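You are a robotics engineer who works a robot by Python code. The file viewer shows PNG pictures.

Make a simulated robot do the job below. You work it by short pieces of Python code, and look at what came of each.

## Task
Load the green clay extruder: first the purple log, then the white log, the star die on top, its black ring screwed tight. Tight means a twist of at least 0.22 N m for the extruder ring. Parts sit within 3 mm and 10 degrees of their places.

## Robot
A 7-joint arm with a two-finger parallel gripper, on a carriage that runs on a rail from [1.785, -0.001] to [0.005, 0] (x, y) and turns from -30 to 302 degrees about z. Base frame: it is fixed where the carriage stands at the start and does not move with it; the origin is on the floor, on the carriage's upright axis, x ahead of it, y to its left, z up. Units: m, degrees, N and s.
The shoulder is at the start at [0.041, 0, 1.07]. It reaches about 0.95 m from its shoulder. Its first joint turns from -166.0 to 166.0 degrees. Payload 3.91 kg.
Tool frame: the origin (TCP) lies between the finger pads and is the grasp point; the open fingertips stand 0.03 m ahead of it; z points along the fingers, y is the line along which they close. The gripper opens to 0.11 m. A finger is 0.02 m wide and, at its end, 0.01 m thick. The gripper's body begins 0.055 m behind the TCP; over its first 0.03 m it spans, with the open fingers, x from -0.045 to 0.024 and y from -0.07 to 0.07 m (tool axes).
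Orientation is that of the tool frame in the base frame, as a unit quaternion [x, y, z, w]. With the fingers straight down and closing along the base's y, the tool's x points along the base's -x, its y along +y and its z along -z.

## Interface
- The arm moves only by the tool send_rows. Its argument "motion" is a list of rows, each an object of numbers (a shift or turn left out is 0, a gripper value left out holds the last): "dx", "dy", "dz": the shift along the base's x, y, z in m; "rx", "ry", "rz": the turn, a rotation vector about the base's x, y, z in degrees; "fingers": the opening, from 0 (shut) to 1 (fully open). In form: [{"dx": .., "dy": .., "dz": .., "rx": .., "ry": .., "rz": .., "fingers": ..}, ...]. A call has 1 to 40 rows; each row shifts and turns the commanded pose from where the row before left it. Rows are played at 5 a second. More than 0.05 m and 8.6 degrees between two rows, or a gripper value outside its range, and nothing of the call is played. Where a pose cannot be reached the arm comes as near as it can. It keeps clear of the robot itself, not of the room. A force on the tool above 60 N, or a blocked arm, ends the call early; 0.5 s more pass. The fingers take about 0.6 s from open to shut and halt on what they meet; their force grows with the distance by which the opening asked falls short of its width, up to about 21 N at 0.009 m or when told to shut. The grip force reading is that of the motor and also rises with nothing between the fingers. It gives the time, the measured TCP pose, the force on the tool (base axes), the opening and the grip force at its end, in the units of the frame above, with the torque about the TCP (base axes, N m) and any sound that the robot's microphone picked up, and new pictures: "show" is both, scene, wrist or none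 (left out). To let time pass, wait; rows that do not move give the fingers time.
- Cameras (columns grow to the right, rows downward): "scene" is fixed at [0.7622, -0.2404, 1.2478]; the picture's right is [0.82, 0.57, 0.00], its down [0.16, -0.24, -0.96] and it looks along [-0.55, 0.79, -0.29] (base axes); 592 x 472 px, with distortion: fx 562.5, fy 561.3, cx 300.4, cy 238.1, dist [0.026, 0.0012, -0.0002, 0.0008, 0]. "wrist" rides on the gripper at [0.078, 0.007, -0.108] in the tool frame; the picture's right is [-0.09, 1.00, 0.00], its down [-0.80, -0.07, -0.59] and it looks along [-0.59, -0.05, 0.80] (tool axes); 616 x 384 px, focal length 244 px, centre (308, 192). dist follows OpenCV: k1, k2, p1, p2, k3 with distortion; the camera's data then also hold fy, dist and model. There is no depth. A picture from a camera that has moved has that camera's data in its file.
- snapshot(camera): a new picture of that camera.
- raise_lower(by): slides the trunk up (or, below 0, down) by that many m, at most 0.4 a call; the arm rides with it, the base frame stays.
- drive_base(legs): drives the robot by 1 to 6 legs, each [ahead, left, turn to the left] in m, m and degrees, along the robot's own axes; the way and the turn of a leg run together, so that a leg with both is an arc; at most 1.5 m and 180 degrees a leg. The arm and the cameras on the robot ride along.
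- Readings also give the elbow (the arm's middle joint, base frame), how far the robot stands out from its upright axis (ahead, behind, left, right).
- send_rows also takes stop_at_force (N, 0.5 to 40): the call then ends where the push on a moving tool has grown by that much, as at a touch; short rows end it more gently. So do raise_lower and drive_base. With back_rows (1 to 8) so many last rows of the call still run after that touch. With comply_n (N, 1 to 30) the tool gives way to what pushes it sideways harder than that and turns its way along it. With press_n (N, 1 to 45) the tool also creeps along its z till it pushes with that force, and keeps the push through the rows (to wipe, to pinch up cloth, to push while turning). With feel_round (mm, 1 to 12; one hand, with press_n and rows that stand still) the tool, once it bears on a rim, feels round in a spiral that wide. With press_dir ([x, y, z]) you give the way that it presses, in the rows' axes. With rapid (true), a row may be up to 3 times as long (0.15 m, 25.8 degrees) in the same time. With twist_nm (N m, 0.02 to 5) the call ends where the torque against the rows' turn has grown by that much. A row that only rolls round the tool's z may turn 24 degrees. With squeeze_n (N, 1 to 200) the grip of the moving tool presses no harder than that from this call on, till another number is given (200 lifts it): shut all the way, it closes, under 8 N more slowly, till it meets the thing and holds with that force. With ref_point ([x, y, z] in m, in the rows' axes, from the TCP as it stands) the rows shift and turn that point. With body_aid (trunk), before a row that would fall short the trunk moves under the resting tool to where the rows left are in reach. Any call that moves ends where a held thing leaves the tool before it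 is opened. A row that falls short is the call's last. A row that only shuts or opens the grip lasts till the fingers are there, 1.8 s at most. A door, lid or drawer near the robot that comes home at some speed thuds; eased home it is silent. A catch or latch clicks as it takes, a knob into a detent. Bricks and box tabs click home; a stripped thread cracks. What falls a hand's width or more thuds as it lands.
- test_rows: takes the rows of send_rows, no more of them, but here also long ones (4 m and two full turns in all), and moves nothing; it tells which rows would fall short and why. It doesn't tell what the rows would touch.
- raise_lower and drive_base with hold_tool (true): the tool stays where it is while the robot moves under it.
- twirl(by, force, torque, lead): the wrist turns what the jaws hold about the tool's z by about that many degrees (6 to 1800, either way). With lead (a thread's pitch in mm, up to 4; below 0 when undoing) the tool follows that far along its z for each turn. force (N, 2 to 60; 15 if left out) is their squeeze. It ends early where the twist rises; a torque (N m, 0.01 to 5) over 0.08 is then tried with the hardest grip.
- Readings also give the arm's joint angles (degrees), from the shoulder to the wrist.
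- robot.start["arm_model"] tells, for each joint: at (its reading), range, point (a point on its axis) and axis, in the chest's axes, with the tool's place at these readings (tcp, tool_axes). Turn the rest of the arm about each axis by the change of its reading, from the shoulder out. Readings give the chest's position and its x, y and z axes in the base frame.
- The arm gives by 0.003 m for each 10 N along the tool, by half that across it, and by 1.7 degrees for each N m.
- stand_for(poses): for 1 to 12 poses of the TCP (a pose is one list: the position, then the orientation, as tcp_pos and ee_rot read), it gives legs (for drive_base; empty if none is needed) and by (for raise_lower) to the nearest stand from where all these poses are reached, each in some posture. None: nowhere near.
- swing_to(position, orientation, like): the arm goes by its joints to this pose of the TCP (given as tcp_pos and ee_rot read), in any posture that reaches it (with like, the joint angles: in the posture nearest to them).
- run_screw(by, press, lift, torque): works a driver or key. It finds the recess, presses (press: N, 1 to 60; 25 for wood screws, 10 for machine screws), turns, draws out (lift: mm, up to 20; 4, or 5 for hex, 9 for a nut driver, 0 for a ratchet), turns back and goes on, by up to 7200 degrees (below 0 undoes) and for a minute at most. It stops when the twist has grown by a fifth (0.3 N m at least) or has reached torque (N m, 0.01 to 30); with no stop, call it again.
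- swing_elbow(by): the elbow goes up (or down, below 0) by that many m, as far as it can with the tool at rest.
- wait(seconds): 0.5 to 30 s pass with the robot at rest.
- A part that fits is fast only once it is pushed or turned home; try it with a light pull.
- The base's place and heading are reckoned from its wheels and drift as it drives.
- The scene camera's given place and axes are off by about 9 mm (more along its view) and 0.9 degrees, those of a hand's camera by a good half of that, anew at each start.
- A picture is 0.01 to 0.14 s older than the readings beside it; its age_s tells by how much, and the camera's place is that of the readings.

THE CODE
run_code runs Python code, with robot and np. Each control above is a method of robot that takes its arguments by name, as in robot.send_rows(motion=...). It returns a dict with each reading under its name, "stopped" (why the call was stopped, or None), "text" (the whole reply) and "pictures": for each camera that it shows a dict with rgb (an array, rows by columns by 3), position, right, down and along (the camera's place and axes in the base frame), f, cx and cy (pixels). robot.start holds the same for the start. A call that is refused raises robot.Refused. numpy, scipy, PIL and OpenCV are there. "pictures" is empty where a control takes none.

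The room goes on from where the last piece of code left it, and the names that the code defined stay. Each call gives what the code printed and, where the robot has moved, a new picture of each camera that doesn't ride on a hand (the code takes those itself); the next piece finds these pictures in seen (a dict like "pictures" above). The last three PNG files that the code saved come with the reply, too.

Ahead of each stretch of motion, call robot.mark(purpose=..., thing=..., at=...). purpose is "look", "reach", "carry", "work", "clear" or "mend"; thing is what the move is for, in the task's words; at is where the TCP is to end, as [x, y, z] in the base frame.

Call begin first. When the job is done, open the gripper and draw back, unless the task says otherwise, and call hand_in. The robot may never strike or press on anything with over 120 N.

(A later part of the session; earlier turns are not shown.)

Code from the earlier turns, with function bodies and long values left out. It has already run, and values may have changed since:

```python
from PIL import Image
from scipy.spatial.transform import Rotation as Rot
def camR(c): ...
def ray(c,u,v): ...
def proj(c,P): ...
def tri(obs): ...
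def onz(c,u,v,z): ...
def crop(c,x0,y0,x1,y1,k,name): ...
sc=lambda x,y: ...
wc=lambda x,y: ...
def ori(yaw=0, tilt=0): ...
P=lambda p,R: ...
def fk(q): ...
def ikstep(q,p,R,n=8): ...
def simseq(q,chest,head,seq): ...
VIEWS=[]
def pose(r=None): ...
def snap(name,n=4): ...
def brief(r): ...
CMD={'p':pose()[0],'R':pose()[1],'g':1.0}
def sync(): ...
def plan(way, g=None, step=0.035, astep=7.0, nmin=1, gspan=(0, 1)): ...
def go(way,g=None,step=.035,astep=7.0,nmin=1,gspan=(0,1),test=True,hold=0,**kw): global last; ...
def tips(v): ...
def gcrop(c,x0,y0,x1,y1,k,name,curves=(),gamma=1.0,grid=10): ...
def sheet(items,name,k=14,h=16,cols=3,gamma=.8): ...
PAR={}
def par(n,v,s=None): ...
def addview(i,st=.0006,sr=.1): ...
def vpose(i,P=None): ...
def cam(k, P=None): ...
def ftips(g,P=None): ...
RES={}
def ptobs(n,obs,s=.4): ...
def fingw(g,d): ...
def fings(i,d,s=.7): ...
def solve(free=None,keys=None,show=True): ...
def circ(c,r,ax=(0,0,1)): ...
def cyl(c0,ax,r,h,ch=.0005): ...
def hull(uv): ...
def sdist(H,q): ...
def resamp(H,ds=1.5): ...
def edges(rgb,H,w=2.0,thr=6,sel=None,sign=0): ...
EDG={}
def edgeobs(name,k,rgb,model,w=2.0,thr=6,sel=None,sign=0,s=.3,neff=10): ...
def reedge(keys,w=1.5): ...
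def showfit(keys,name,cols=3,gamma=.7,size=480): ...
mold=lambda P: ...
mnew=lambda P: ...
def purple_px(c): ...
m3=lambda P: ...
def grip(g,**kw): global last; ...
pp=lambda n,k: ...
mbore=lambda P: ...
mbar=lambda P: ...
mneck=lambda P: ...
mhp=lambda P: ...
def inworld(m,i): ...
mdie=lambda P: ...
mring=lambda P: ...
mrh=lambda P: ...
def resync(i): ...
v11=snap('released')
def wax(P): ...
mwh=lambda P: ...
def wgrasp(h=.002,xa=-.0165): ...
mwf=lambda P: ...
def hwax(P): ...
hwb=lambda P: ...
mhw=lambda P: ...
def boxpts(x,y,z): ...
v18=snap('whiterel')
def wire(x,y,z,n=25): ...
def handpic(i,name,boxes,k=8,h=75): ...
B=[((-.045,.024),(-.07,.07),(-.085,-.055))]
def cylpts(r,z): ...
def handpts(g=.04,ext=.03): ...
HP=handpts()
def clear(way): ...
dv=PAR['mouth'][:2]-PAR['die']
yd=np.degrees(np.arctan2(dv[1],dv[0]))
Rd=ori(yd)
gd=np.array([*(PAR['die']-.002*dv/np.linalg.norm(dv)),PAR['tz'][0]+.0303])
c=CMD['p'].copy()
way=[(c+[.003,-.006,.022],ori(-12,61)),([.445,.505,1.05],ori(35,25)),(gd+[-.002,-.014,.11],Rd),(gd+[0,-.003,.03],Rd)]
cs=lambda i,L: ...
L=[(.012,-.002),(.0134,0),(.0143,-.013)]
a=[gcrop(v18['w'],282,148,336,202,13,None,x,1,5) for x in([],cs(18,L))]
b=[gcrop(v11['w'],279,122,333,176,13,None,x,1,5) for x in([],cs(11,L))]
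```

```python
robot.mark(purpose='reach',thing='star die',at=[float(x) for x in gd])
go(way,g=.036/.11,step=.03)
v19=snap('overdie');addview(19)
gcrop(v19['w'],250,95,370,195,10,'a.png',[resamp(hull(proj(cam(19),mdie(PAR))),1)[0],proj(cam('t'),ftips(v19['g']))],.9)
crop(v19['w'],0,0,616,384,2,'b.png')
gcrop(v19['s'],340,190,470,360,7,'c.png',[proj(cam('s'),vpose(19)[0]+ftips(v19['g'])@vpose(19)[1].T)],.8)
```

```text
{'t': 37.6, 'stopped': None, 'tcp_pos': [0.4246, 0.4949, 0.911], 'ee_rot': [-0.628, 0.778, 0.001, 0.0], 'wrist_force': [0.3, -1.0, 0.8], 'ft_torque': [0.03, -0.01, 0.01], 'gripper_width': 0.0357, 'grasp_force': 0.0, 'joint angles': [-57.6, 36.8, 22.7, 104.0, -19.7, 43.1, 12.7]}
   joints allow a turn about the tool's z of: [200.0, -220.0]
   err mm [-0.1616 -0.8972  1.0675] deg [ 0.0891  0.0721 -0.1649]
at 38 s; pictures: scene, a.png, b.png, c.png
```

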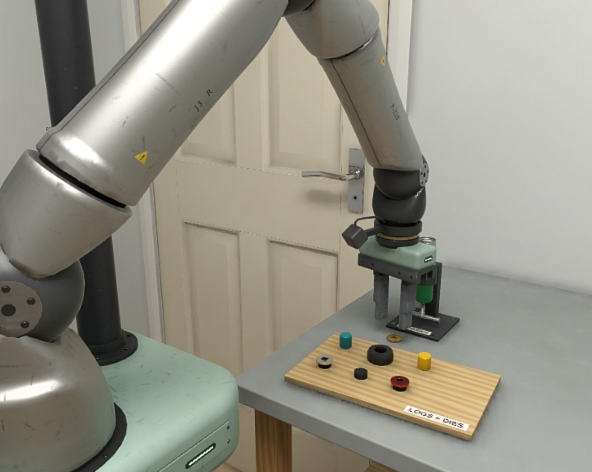

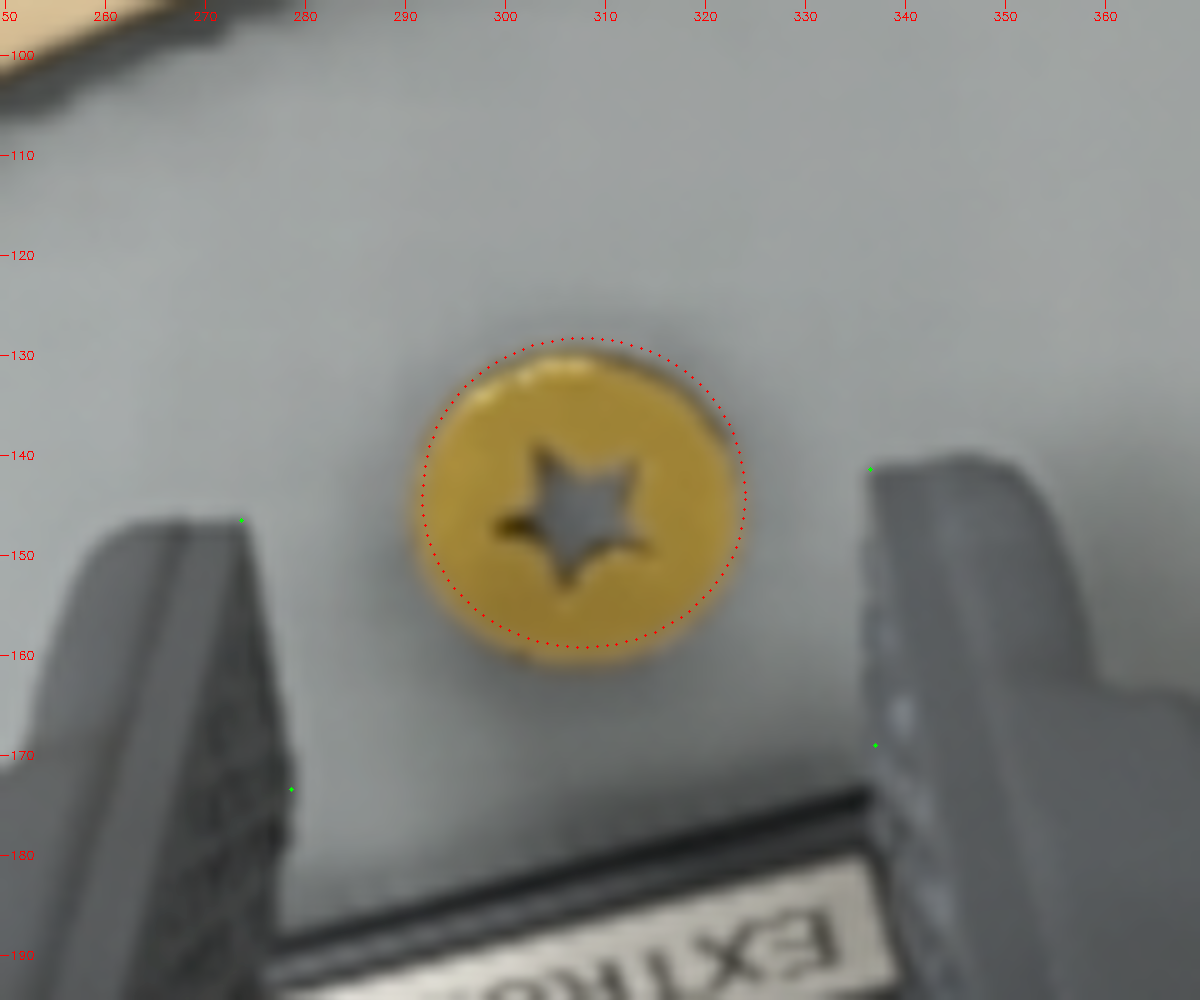

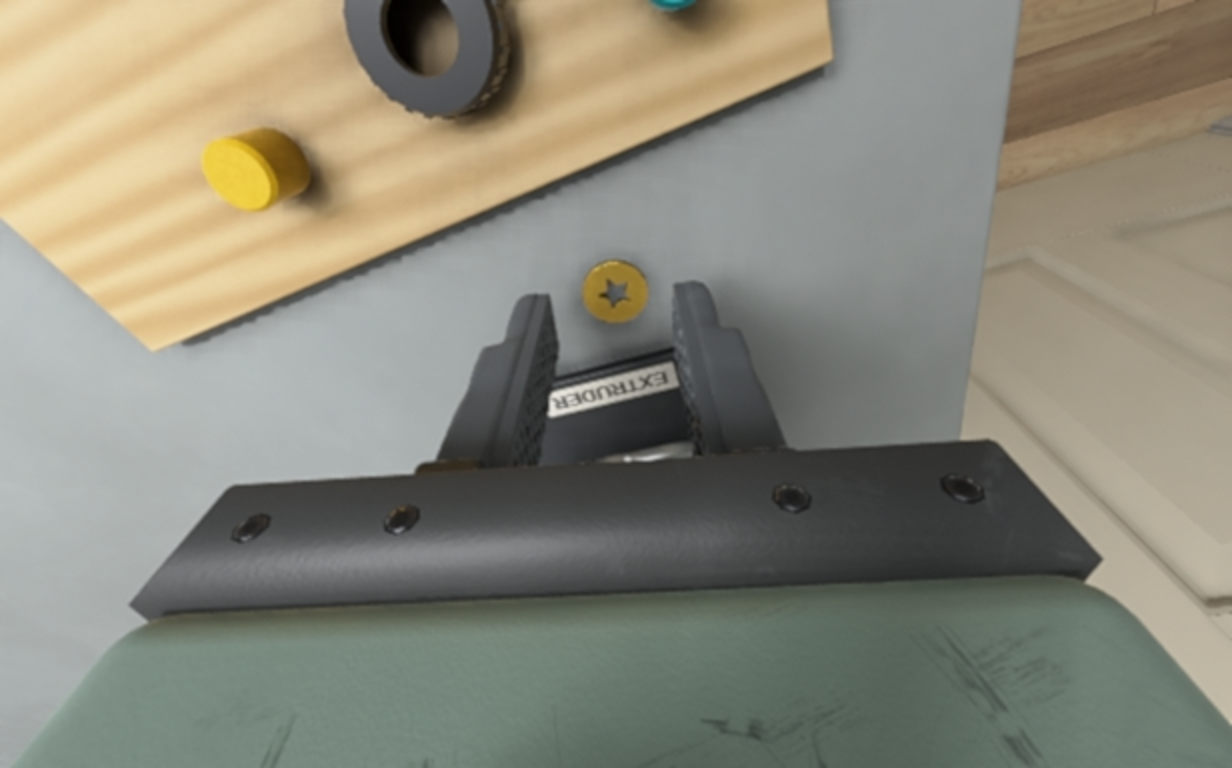

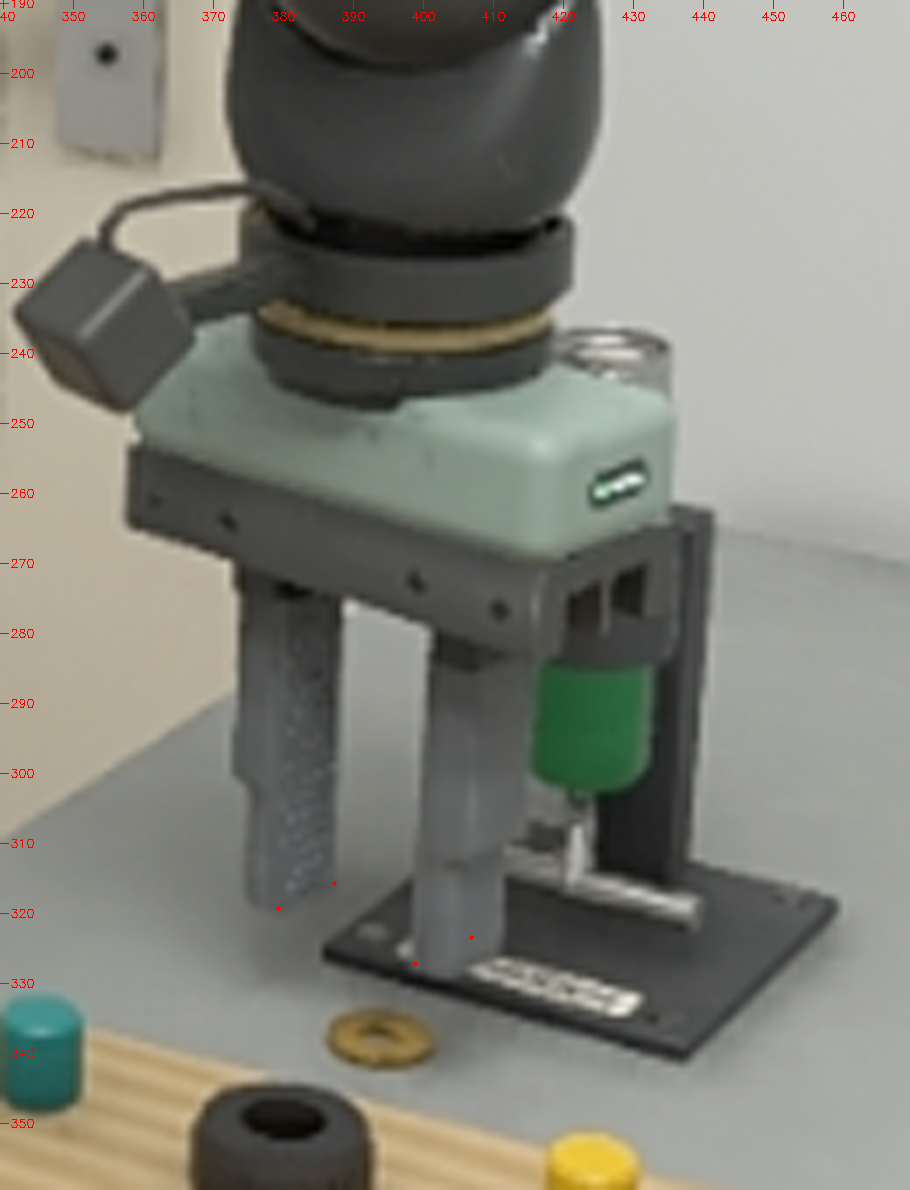

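```python
YB=(-.5,-.3,.8)
edgeobs('die',19,v19['w']['rgb'],mdie,w=3);edgeobs('ringh',19,v19['w']['rgb'],mrh,w=3,sign=1);ptobs('b_fr',{19:(76.0,175.6)},.8)
ks=[('die',19),('ringh',19)];solve(['v19'],ks,show=[]);reedge(ks);solve(show=['he','fing','tz','mouth','die','dies','ring','rings','v19']);showfit(ks,'a.png',2)
resync(19)
gd=np.array([*(PAR['die']-.0015*dv/np.linalg.norm(dv)),PAR['tz'][0]+PAR['fing'][0]]);print(gd)
rows,p,R=plan([(gd+[0,0,.012],None),(gd+[0,0,.002],None)],g=.032/.11,step=.005)
rows+=[{'dz':-.0007}]*7
last=robot.send_rows(motion=rows,stop_at_force=2);brief(last);CMD['g']=.032/.11;CMD['p']=pose()[0]
v20=snap('atdie');addview(20)
gcrop(v20['w'],250,110,370,200,10,'b.png',[resamp(hull(proj(cam(20),mdie(PAR))),1)[0],proj(cam('t'),ftips(v20['g']))],.9)
gcrop(v20['s'],365,310,425,355,18,'c.png',[proj(cam('s'),vpose(20)[0]+ftips(v20['g'])@vpose(20)[1].T)],.8)
```

```text
rms 0.66211972902731 worst [(0.86, ('ringh', 19)), (0.51, ('die', 19))]
rms 0.4677687976204339 worst [(1.41, ('b_nr', 's')), (1.22, ('post', 2)), (1.06, ('whitef', 12)), (1.05, ('post', 0)), (0.96, ('b_fr', 8)), (0.89, ('lLn', 8))]
he [-0.0047  0.0001  0.003   0.002   0.0041 -0.0011] +- [0.0004 0.0003 0.0007 0.0012 0.0014 0.0014]
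fing [0.0296 0.0096 0.0011] +- [0.0005 0.0001 0.0002]
tz [0.8498] +- [0.0005]
mouth [0.4401 0.5702 0.9989] +- [0.0003 0.0003 0.0006]
die [0.4253 0.5009] +- [0.0003 0.0003]
dies [0.0119 0.0027] +- [0.0001 0.0002]
ring [0.4456 0.4138] +- [0.0003 0.0003]
rings [0.0177 0.015  0.0083] +- [0.0001 0.0003 0.    ]
v19 [-0.0003 -0.0003 -0.001  -0.0002  0.0004  0.0013] +- [0.0003 0.0003 0.0005 0.0017 0.0017 0.0015]
cmd offset [-0.4339 -0.4091  0.0124] [ 0.0886  0.0453 -0.0857]
[0.425  0.4995 0.8794]
{'t': 40.7, 'stopped': "stopped in row 13: the force on the tool changed by as much as was asked; the commanded pose now lies on the row's line, as far along as the tool got", 'tcp_pos': [0.4248, 0.4994, 0.881], 'ee_rot': [-0.628, 0.778, 0.0, 0.0], 'wrist_force': [0.4, 0.3, -0.3], 'ft_torque': [0.0, -0.02, 0.0], 'gripper_width': 0.0323, 'grasp_force': 0.0, 'joint angles': [-58.8, 40.4, 21.2, 103.4, -21.2, 40.2, 13.8]}
   joints allow a turn about the tool's z of: [200.0, -220.0]
   stopped in row 13: the force on the tool changed by as much as was asked; the commanded pose now lies on the row's line, as far along as the tool got
at 41 s; pictures: scene, a.png, b.png, c.png
```

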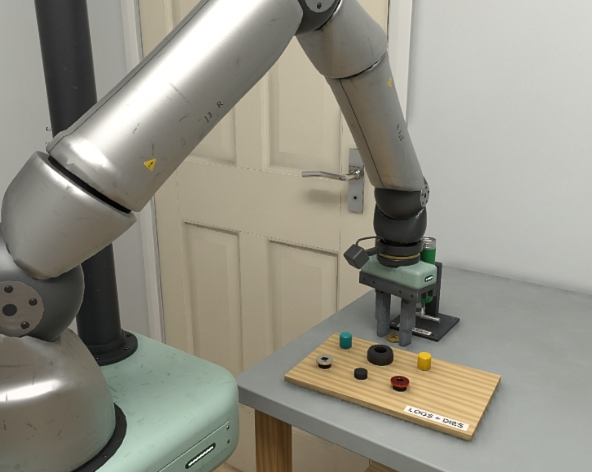

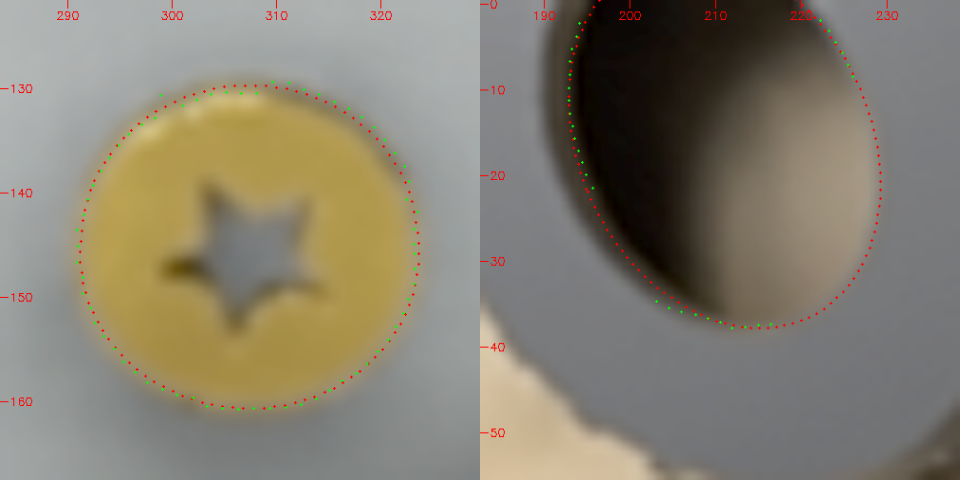

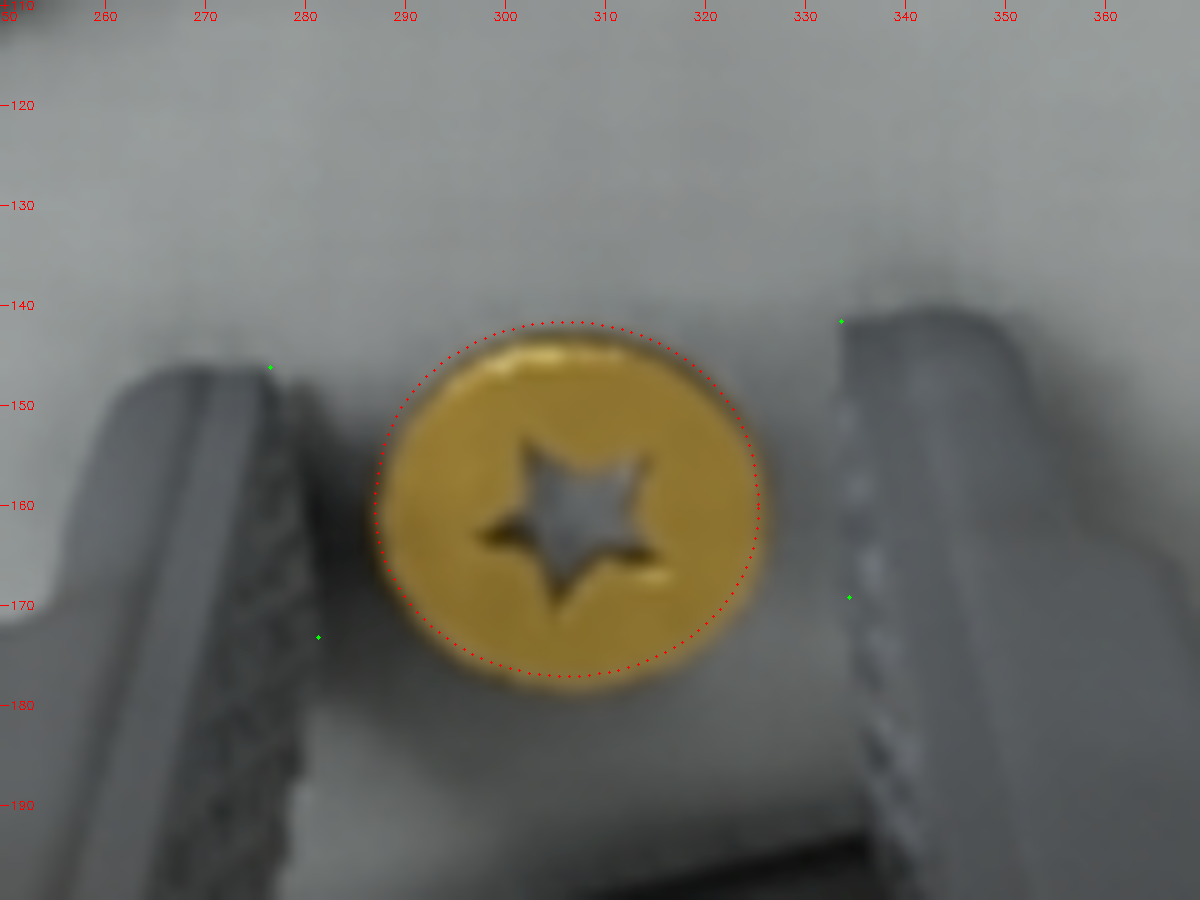

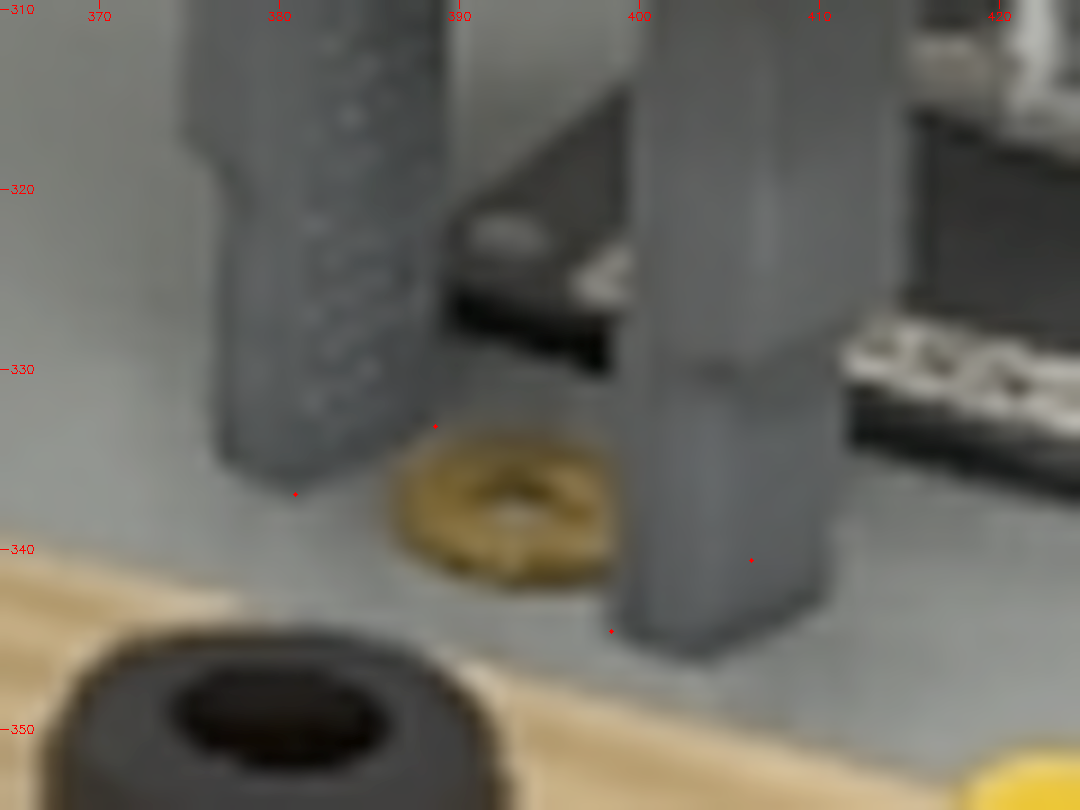

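```python
print(len(rows))
edgeobs('die',20,v20['w']['rgb'],mdie,w=3);solve(['v20'],[('die',20)]);print(vpose(20)[0])
last=robot.send_rows(motion=[{'dz':.0005},{'fingers':0.}],squeeze_n=9);brief(last);CMD['g']=0;CMD['p']=CMD['p']+[0,0,.0005]
v21=snap('helddie');addview(21)
gcrop(v21['w'],250,110,370,200,10,'b.png',[resamp(hull(proj(cam(20),mdie(PAR))),1)[0],proj(cam('t'),ftips(v21['g']))],.9)
```

```text
14
rms 0.5598854935096897 worst [(0.55, ('die', 20))]
v20 [ 0.0002 -0.0009 -0.0003 -0.0001  0.      0.    ] +- [0.0001 0.0003 0.0005 0.0017 0.0017 0.0017]
[0.4252 0.4994 0.8792]
{'t': 42.1, 'stopped': None, 'tcp_pos': [0.4248, 0.4996, 0.8802], 'ee_rot': [-0.628, 0.778, 0.0, 0.0], 'wrist_force': [0.1, 0.2, 0.9], 'ft_torque': [0.02, -0.04, 0.0], 'gripper_width': 0.0231, 'grasp_force': 8.4, 'joint angles': [-58.8, 40.4, 21.2, 103.3, -21.2, 40.3, 13.8]}
   joints allow a turn about the tool's z of: [200.0, -220.0]
at 42 s; pictures: scene, b.png
```

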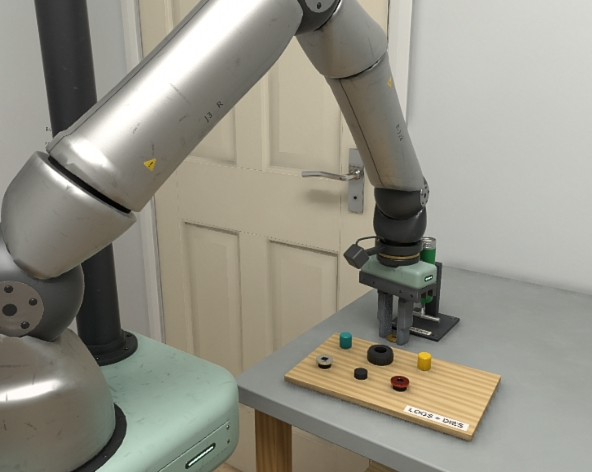

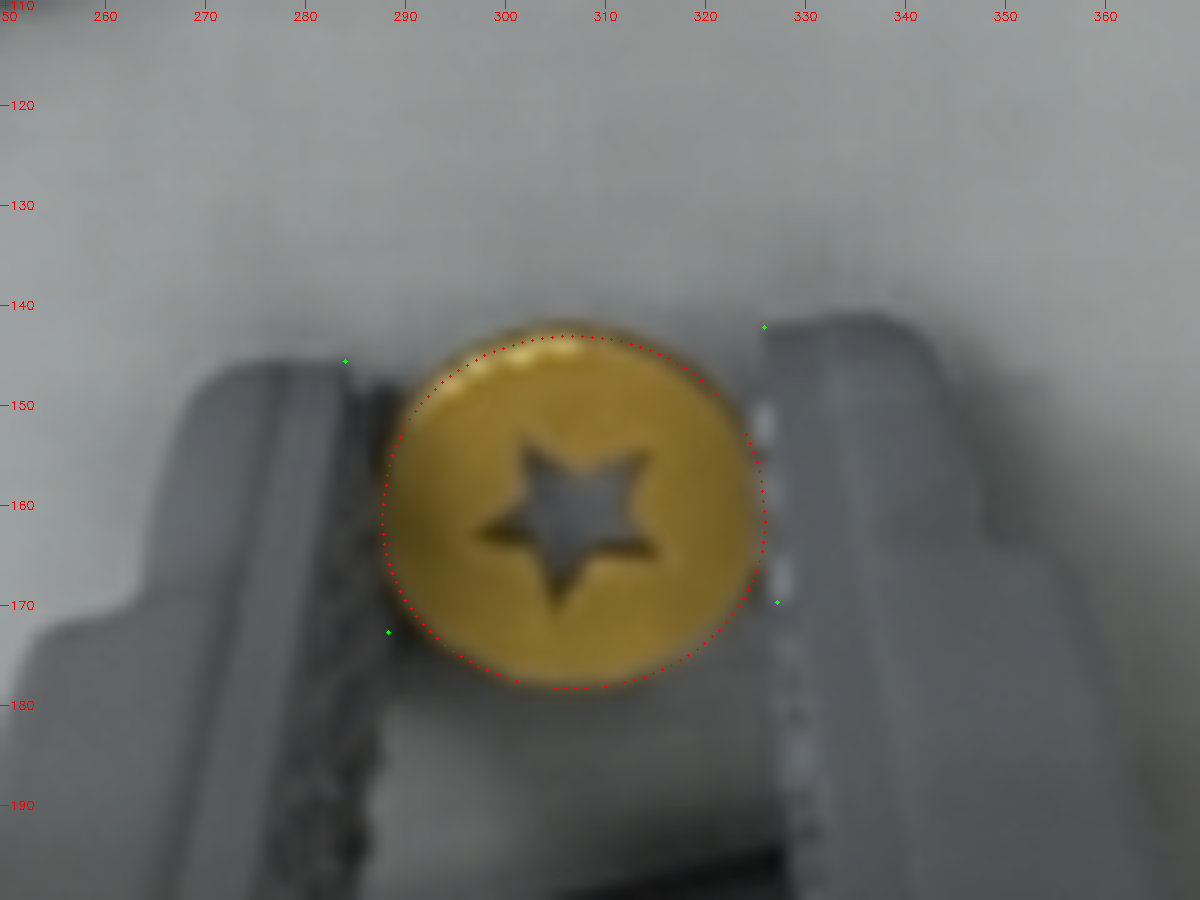

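```python
CMD['p']=vpose(20)[0]+[0,0,.0005]
par('hd',[-.0012,0,.0302,0],[.001,.0004,.0007,.04])
hdax=lambda P:np.array([np.sin(P['hd'][3]),0,np.cos(P['hd'][3])])
mhd=lambda P:cyl(P['hd'][:3],-hdax(P),*P['dies'],.0002)
RES['hdz']=lambda P:[(P['hd'][2]-P['fing'][0]-.0005)/.0003]
RES['touch']=lambda P:[(vpose(20,P)[0][2]-P['fing'][0]-P['tz'][0])/.0004]
Rp=ori(20);td=PAR['mouth']-Rp.apply(PAR['hd'][:3]);c=CMD['p'].copy()
way=[(c+[-.001,-.005,.04],None),([.424,.497,1.025],ori(74)),([.434,.545,1.062],ori(40)),(td+[0,0,.025],Rp)]
HP=handpts(.024,.032);cl=clear(way);print(cl);assert cl.min()>6
robot.mark(purpose='carry',thing='star die',at=[float(x) for x in td])
go(way,step=.025)
v22=snap('dieover');addview(22)
gcrop(v22['w'],260,100,350,195,12,'a.png',[resamp(hull(proj(cam('t'),mhd(PAR))),1)[0],resamp(hull(proj(cam(22),mbore(PAR))),1)[0]],.9)
gcrop(v22['s'],405,205,450,260,18,'b.png',[resamp(hull(proj(cam('s'),inworld(mhd,22)(PAR))),1)[0],proj(cam('s'),vpose(22)[0]+ftips(v22['g'])@vpose(22)[1].T)],1,5)
```

```text
[ 9. 11. 14. 17. 17. 17. 23. 36. 48. 51. 51. 50. 47. 42. 37. 33. 31. 30. 31. 31. 31. 30. 30. 28. 27. 25. 23.]
{'t': 45.7, 'stopped': None, 'tcp_pos': [0.4401, 0.5693, 1.0544], 'ee_rot': [-0.174, 0.985, 0.001, 0.002], 'wrist_force': [-0.7, -1.0, 0.7], 'ft_torque': [-0.01, -0.02, 0.03], 'gripper_width': 0.0231, 'grasp_force': 7.8, 'joint angles': [-66.4, 34.4, 13.9, 79.2, -8.6, 67.2, 60.9]}
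   joints allow a turn about the tool's z of: [130.0, -260.0]
   err mm [ 1.1417 -0.5064  0.3442] deg [ 0.1526 -0.2058  0.0359]
at 46 s; pictures: scene, a.png, b.png
```

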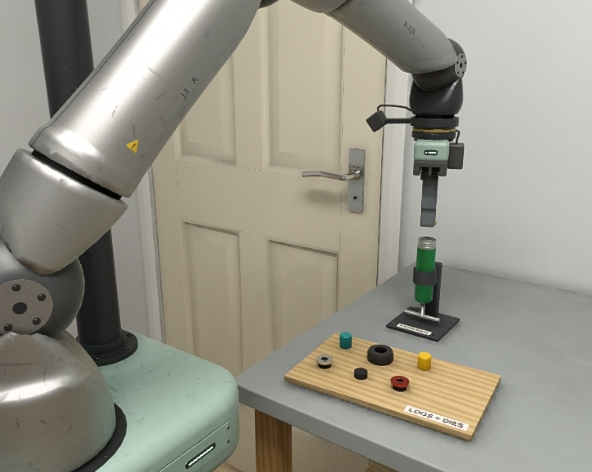

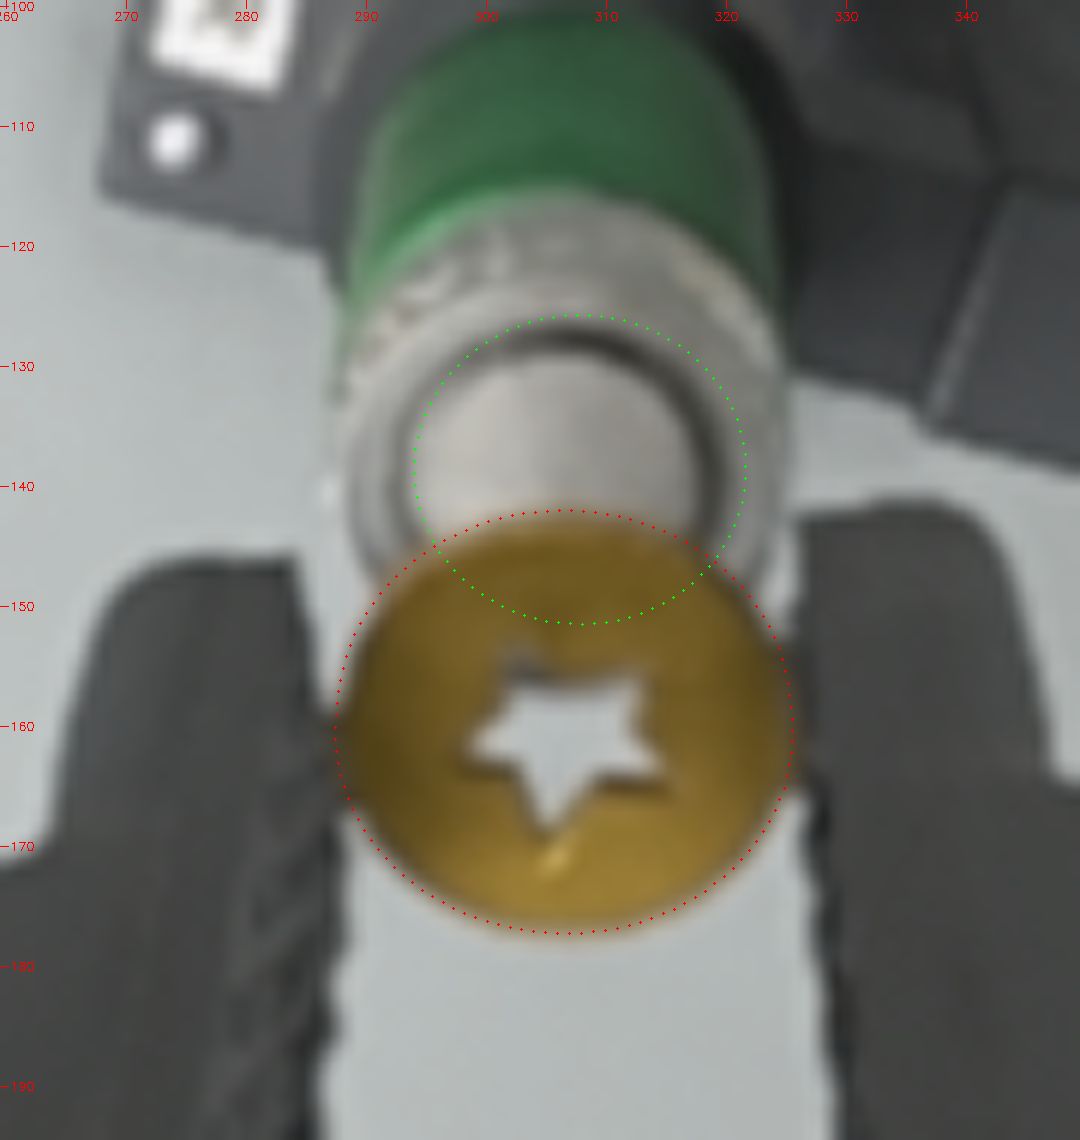

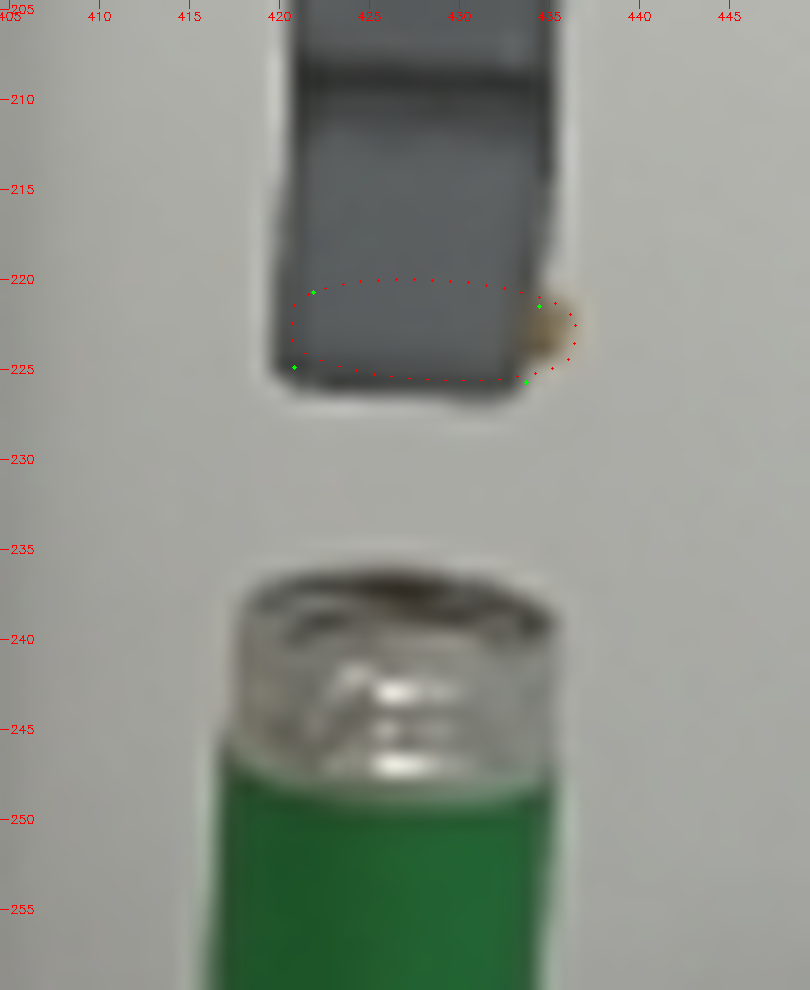

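```python
par('collar',[.012,.014],[.002,.0005]);mcol=lambda P:circ(P['mouth']-[0,0,P['collar'][0]],P['collar'][1])
par('clampc',[.047,.0145],[.006,.0005]);mcl=lambda P:circ(P['mouth']-[0,0,P['clampc'][0]],P['clampc'][1])
PAR['v22'][:3]=Rp.apply([0,.001,0])
edgeobs('bore',22,v22['w']['rgb'],mbore,w=1.5,thr=4,sign=1,sel=lambda p,n:p[1]<144)
edgeobs('hd','t',v22['w']['rgb'],mhd,sign=1,sel=lambda p,n:n[1]>.45 or (n[1]<-.8 and p[0]<315))
edgeobs('ringh',22,v22['w']['rgb'],mrh,w=3,sign=1);edgeobs('ring',22,v22['w']['rgb'],mring,w=3,sign=1)
ptobs('e_nr',{22:(267.3,115.8)},.5)
up=lambda p,n:n[1]<-.45
for i in(9,11,22): edgeobs('col',i,VIEWS[i]['w']['rgb'],mcol,w=2.5,sign=(-.6,0,-.4),sel=up)
edgeobs('col',18,v18['w']['rgb'],mcol,w=2.5,sign=(-.6,0,-.4),sel=lambda p,n:n[1]>.45)
# near finger's outline in the scene picture
def mfing(g): return lambda P:np.array([[sx*P['fw2'][0],-g/2-yy,zz] for sx in(-1,1) for yy in(.001,.008) for zz in(.012,P['fing'][0])])
par('fw2',[.01],.0005)
edgeobs('f22','s',v22['s']['rgb'],inworld(mfing(.0231),22),sign=1,sel=lambda p,n:n[0]<-.9 or n[1]>.9,s=.4,neff=6)
edgeobs('hd22','s',v22['s']['rgb'],inworld(mhd,22),sign=1,sel=lambda p,n:p[0]>435,s=.4)
ks=[k for k in EDG if k[0] in('col','hd','f22','hd22') or k[1]==22]
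solve(['v22','collar','hd'],ks+['hdz'],show=[]);reedge(ks);solve(show=['he','fing','tz','mouth','bore','collar','dies','hd','v22','fw2']);showfit([k for k in ks if 'ring' not in k[0]],'a.png')
p,Rm=vpose(22);off=p+Rm@PAR['hd'][:3]-PAR['mouth'];print('die - mouth mm',off*1000,'tool axes',Rm.T@off*1000,p)
```

```text
rms 0.662964107555618 worst [(1.07, ('col', 22)), (1.06, ('col', 9)), (0.94, ('f22', 's')), (0.72, ('bore', 22)), (0.71, ('col', 11)), (0.61, ('hd22', 's'))]
rms 0.48671343786766774 worst [(1.39, ('b_nr', 's')), (1.21, ('post', 2)), (1.06, ('post', 0)), (1.06, ('whitef', 12)), (1.03, ('col', 22)), (0.94, ('b_fl', 's'))]
he [-0.0047  0.0001  0.0032  0.0018  0.004  -0.001 ] +- [0.0004 0.0003 0.0007 0.0012 0.0014 0.0013]
fing [0.0296 0.0096 0.0011] +- [0.0004 0.0001 0.0002]
tz [0.8499] +- [0.0005]
mouth [0.4402 0.5701 0.9989] +- [0.0003 0.0003 0.0005]
bore [0.0099 0.002 ] +- [0.     0.0004]
collar [0.0128 0.0138] +- [0.0006 0.0001]
dies [0.0118 0.0027] +- [0.0001 0.0002]
hd [-0.0012  0.0002  0.03   -0.0058] +- [0.0002 0.0002 0.0004 0.0184]
v22 [-0.0006  0.0013 -0.0001 -0.0026 -0.0003 -0.0003] +- [0.0003 0.0003 0.0004 0.0015 0.0015 0.0013]
fw2 [0.0109] +- [0.0004]
die - mouth mm [ 0.9784  1.0701 24.9823] tool axes [ -1.3707   0.6338 -24.9787] [0.44   0.5705 1.0539]
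at 46 s; pictures: a.png
```

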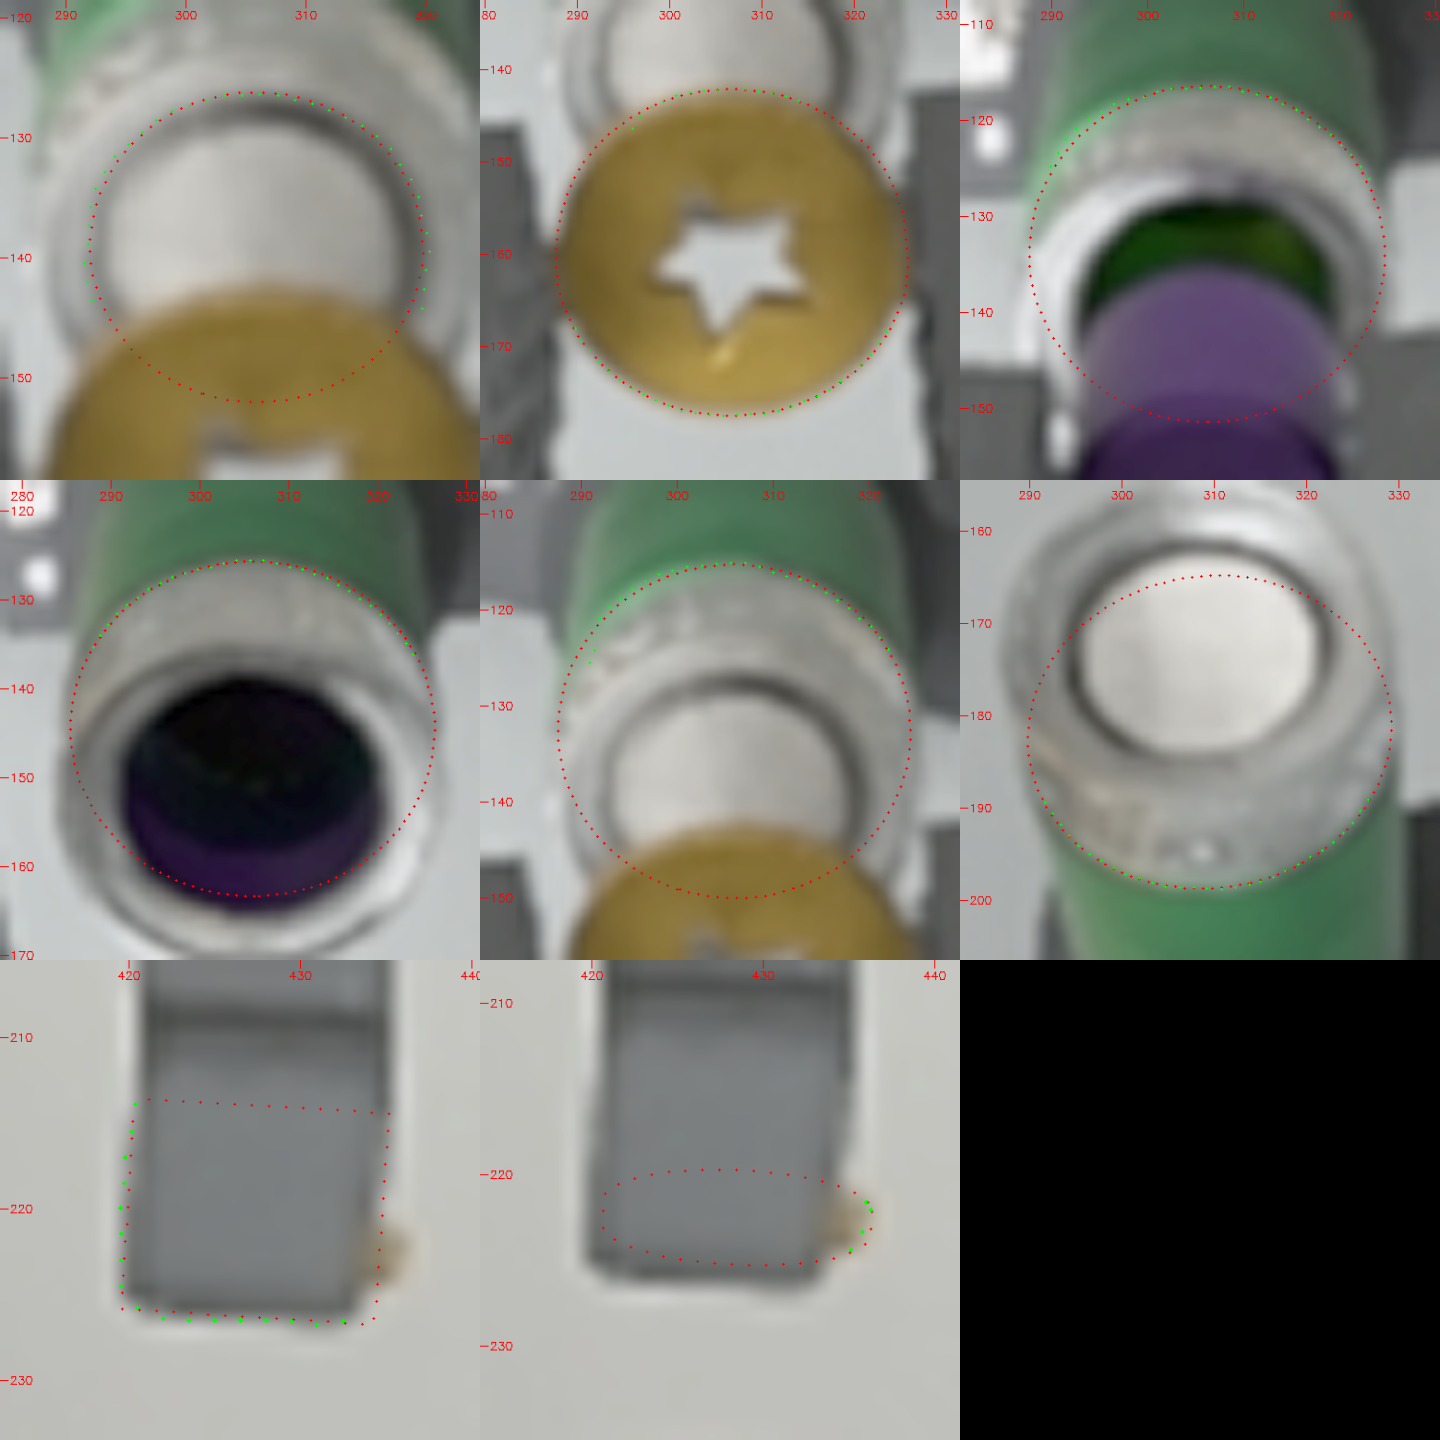

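```python
RES.pop(('f22','s'),None)
resync(22);c=CMD['p'].copy()
go([(c+[-.00085,-.0010,-.023],None)],step=.008)
v23=snap('dielow');addview(23);PAR['v23'][:3]=CMD['p']-vpose(23)[0]
edgeobs('col',23,v23['w']['rgb'],mcol,w=2.5,sign=(-.6,0,-.4),sel=up)
edgeobs('ringh',23,v23['w']['rgb'],mrh,w=3,sign=1);edgeobs('ring',23,v23['w']['rgb'],mring,w=3,sign=1)
def mf2(g): return lambda P:np.array([[sx*P['fw2'][0],sy*(g/2+yy),zz] for sx in(-1,1) for sy in(-1,1) for yy in(.001,.008) for zz in(-.03,P['fing'][0])])
par('fw2',[.01],.0007)
for i in(22,23):
    vt=proj(cam('s'),vpose(i)[0])[0][1]
    edgeobs('ff%d'%i,'s',VIEWS[i]['s']['rgb'],inworld(mf2(.0231),i),sign=1,sel=lambda p,n,vt=vt:(abs(n[0])>.9 and vt+5<p[1]<vt+11) or n[1]>.9,s=.3,neff=6)
ks=[('col',23),('ringh',23),('ring',23),('ff22','s'),('ff23','s')]
solve(['v23','fw2'],ks,show=[]);reedge(ks);solve(show=['mouth','hd','v22','v23','fw2']);showfit(ks,'c.png')
for i in(22,23):
    p,Rm=vpose(i);off=p+Rm@PAR['hd'][:3]-PAR['mouth'];print('die - mouth mm',off*1000,'tool axes',Rm.T@off*1000,p)
gcrop(v23['w'],265,110,345,190,13,'a.png',[resamp(hull(proj(cam('t'),mhd(PAR))),1)[0],proj(cam(23),circ(PAR['mouth'],.0139))],.9)
gcrop(v23['s'],405,215,450,260,20,'b.png',[resamp(hull(proj(cam('s'),inworld(mhd,23)(PAR))),1)[0]],1,5)
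```

```text
cmd offset [ 1.0117  0.7357 -0.159 ] [-0.0088 -0.2085  0.1041]
{'t': 46.8, 'stopped': None, 'tcp_pos': [0.4384, 0.5694, 1.0315], 'ee_rot': [-0.175, 0.985, 0.001, 0.002], 'wrist_force': [-0.1, 0.3, -0.2], 'ft_torque': [0.01, -0.01, -0.02], 'gripper_width': 0.0231, 'grasp_force': 7.6, 'joint angles': [-66.5, 35.4, 13.7, 81.2, -9.0, 64.2, 61.2]}
   joints allow a turn about the tool's z of: [130.0, -260.0]
   err mm [-0.72   -0.1421  0.6033] deg [ 0.1526 -0.2057  0.1487]
rms 0.4971550906151485 worst [(0.96, ('ff23', 's')), (0.49, ('ff22', 's')), (0.43, ('col', 23)), (0.42, ('ring', 23)), (0.33, ('ringh', 23))]
rms 0.4841992398387605 worst [(1.39, ('b_nr', 's')), (1.21, ('post', 2)), (1.07, ('post', 0)), (1.06, ('whitef', 12)), (1.02, ('col', 22)), (0.98, ('b_fl', 's'))]
mouth [0.4401 0.5701 0.999 ] +- [0.0003 0.0003 0.0005]
hd [-0.0013  0.0002  0.0301 -0.0074] +- [0.0002 0.0002 0.0004 0.0184]
v22 [-0.0007  0.0012  0.0001 -0.002  -0.0002 -0.0003] +- [0.0003 0.0003 0.0003 0.0013 0.0014 0.0013]
v23 [ 0.0006  0.0001 -0.0006 -0.0011 -0.0009  0.0005] +- [0.0003 0.0003 0.0004 0.0013 0.0016 0.0013]
fw2 [0.0104] +- [0.0002]
die - mouth mm [ 0.9692  1.0663 24.9033] tool axes [ -1.3646   0.6481 -24.8992] [0.4399 0.5705 1.054 ]
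die - mouth mm [0.0587 0.051  2.2858] tool axes [-0.0851  0.0252 -2.2854] [0.4389 0.5695 1.0314]
at 47 s; pictures: scene, c.png, a.png, b.png
```

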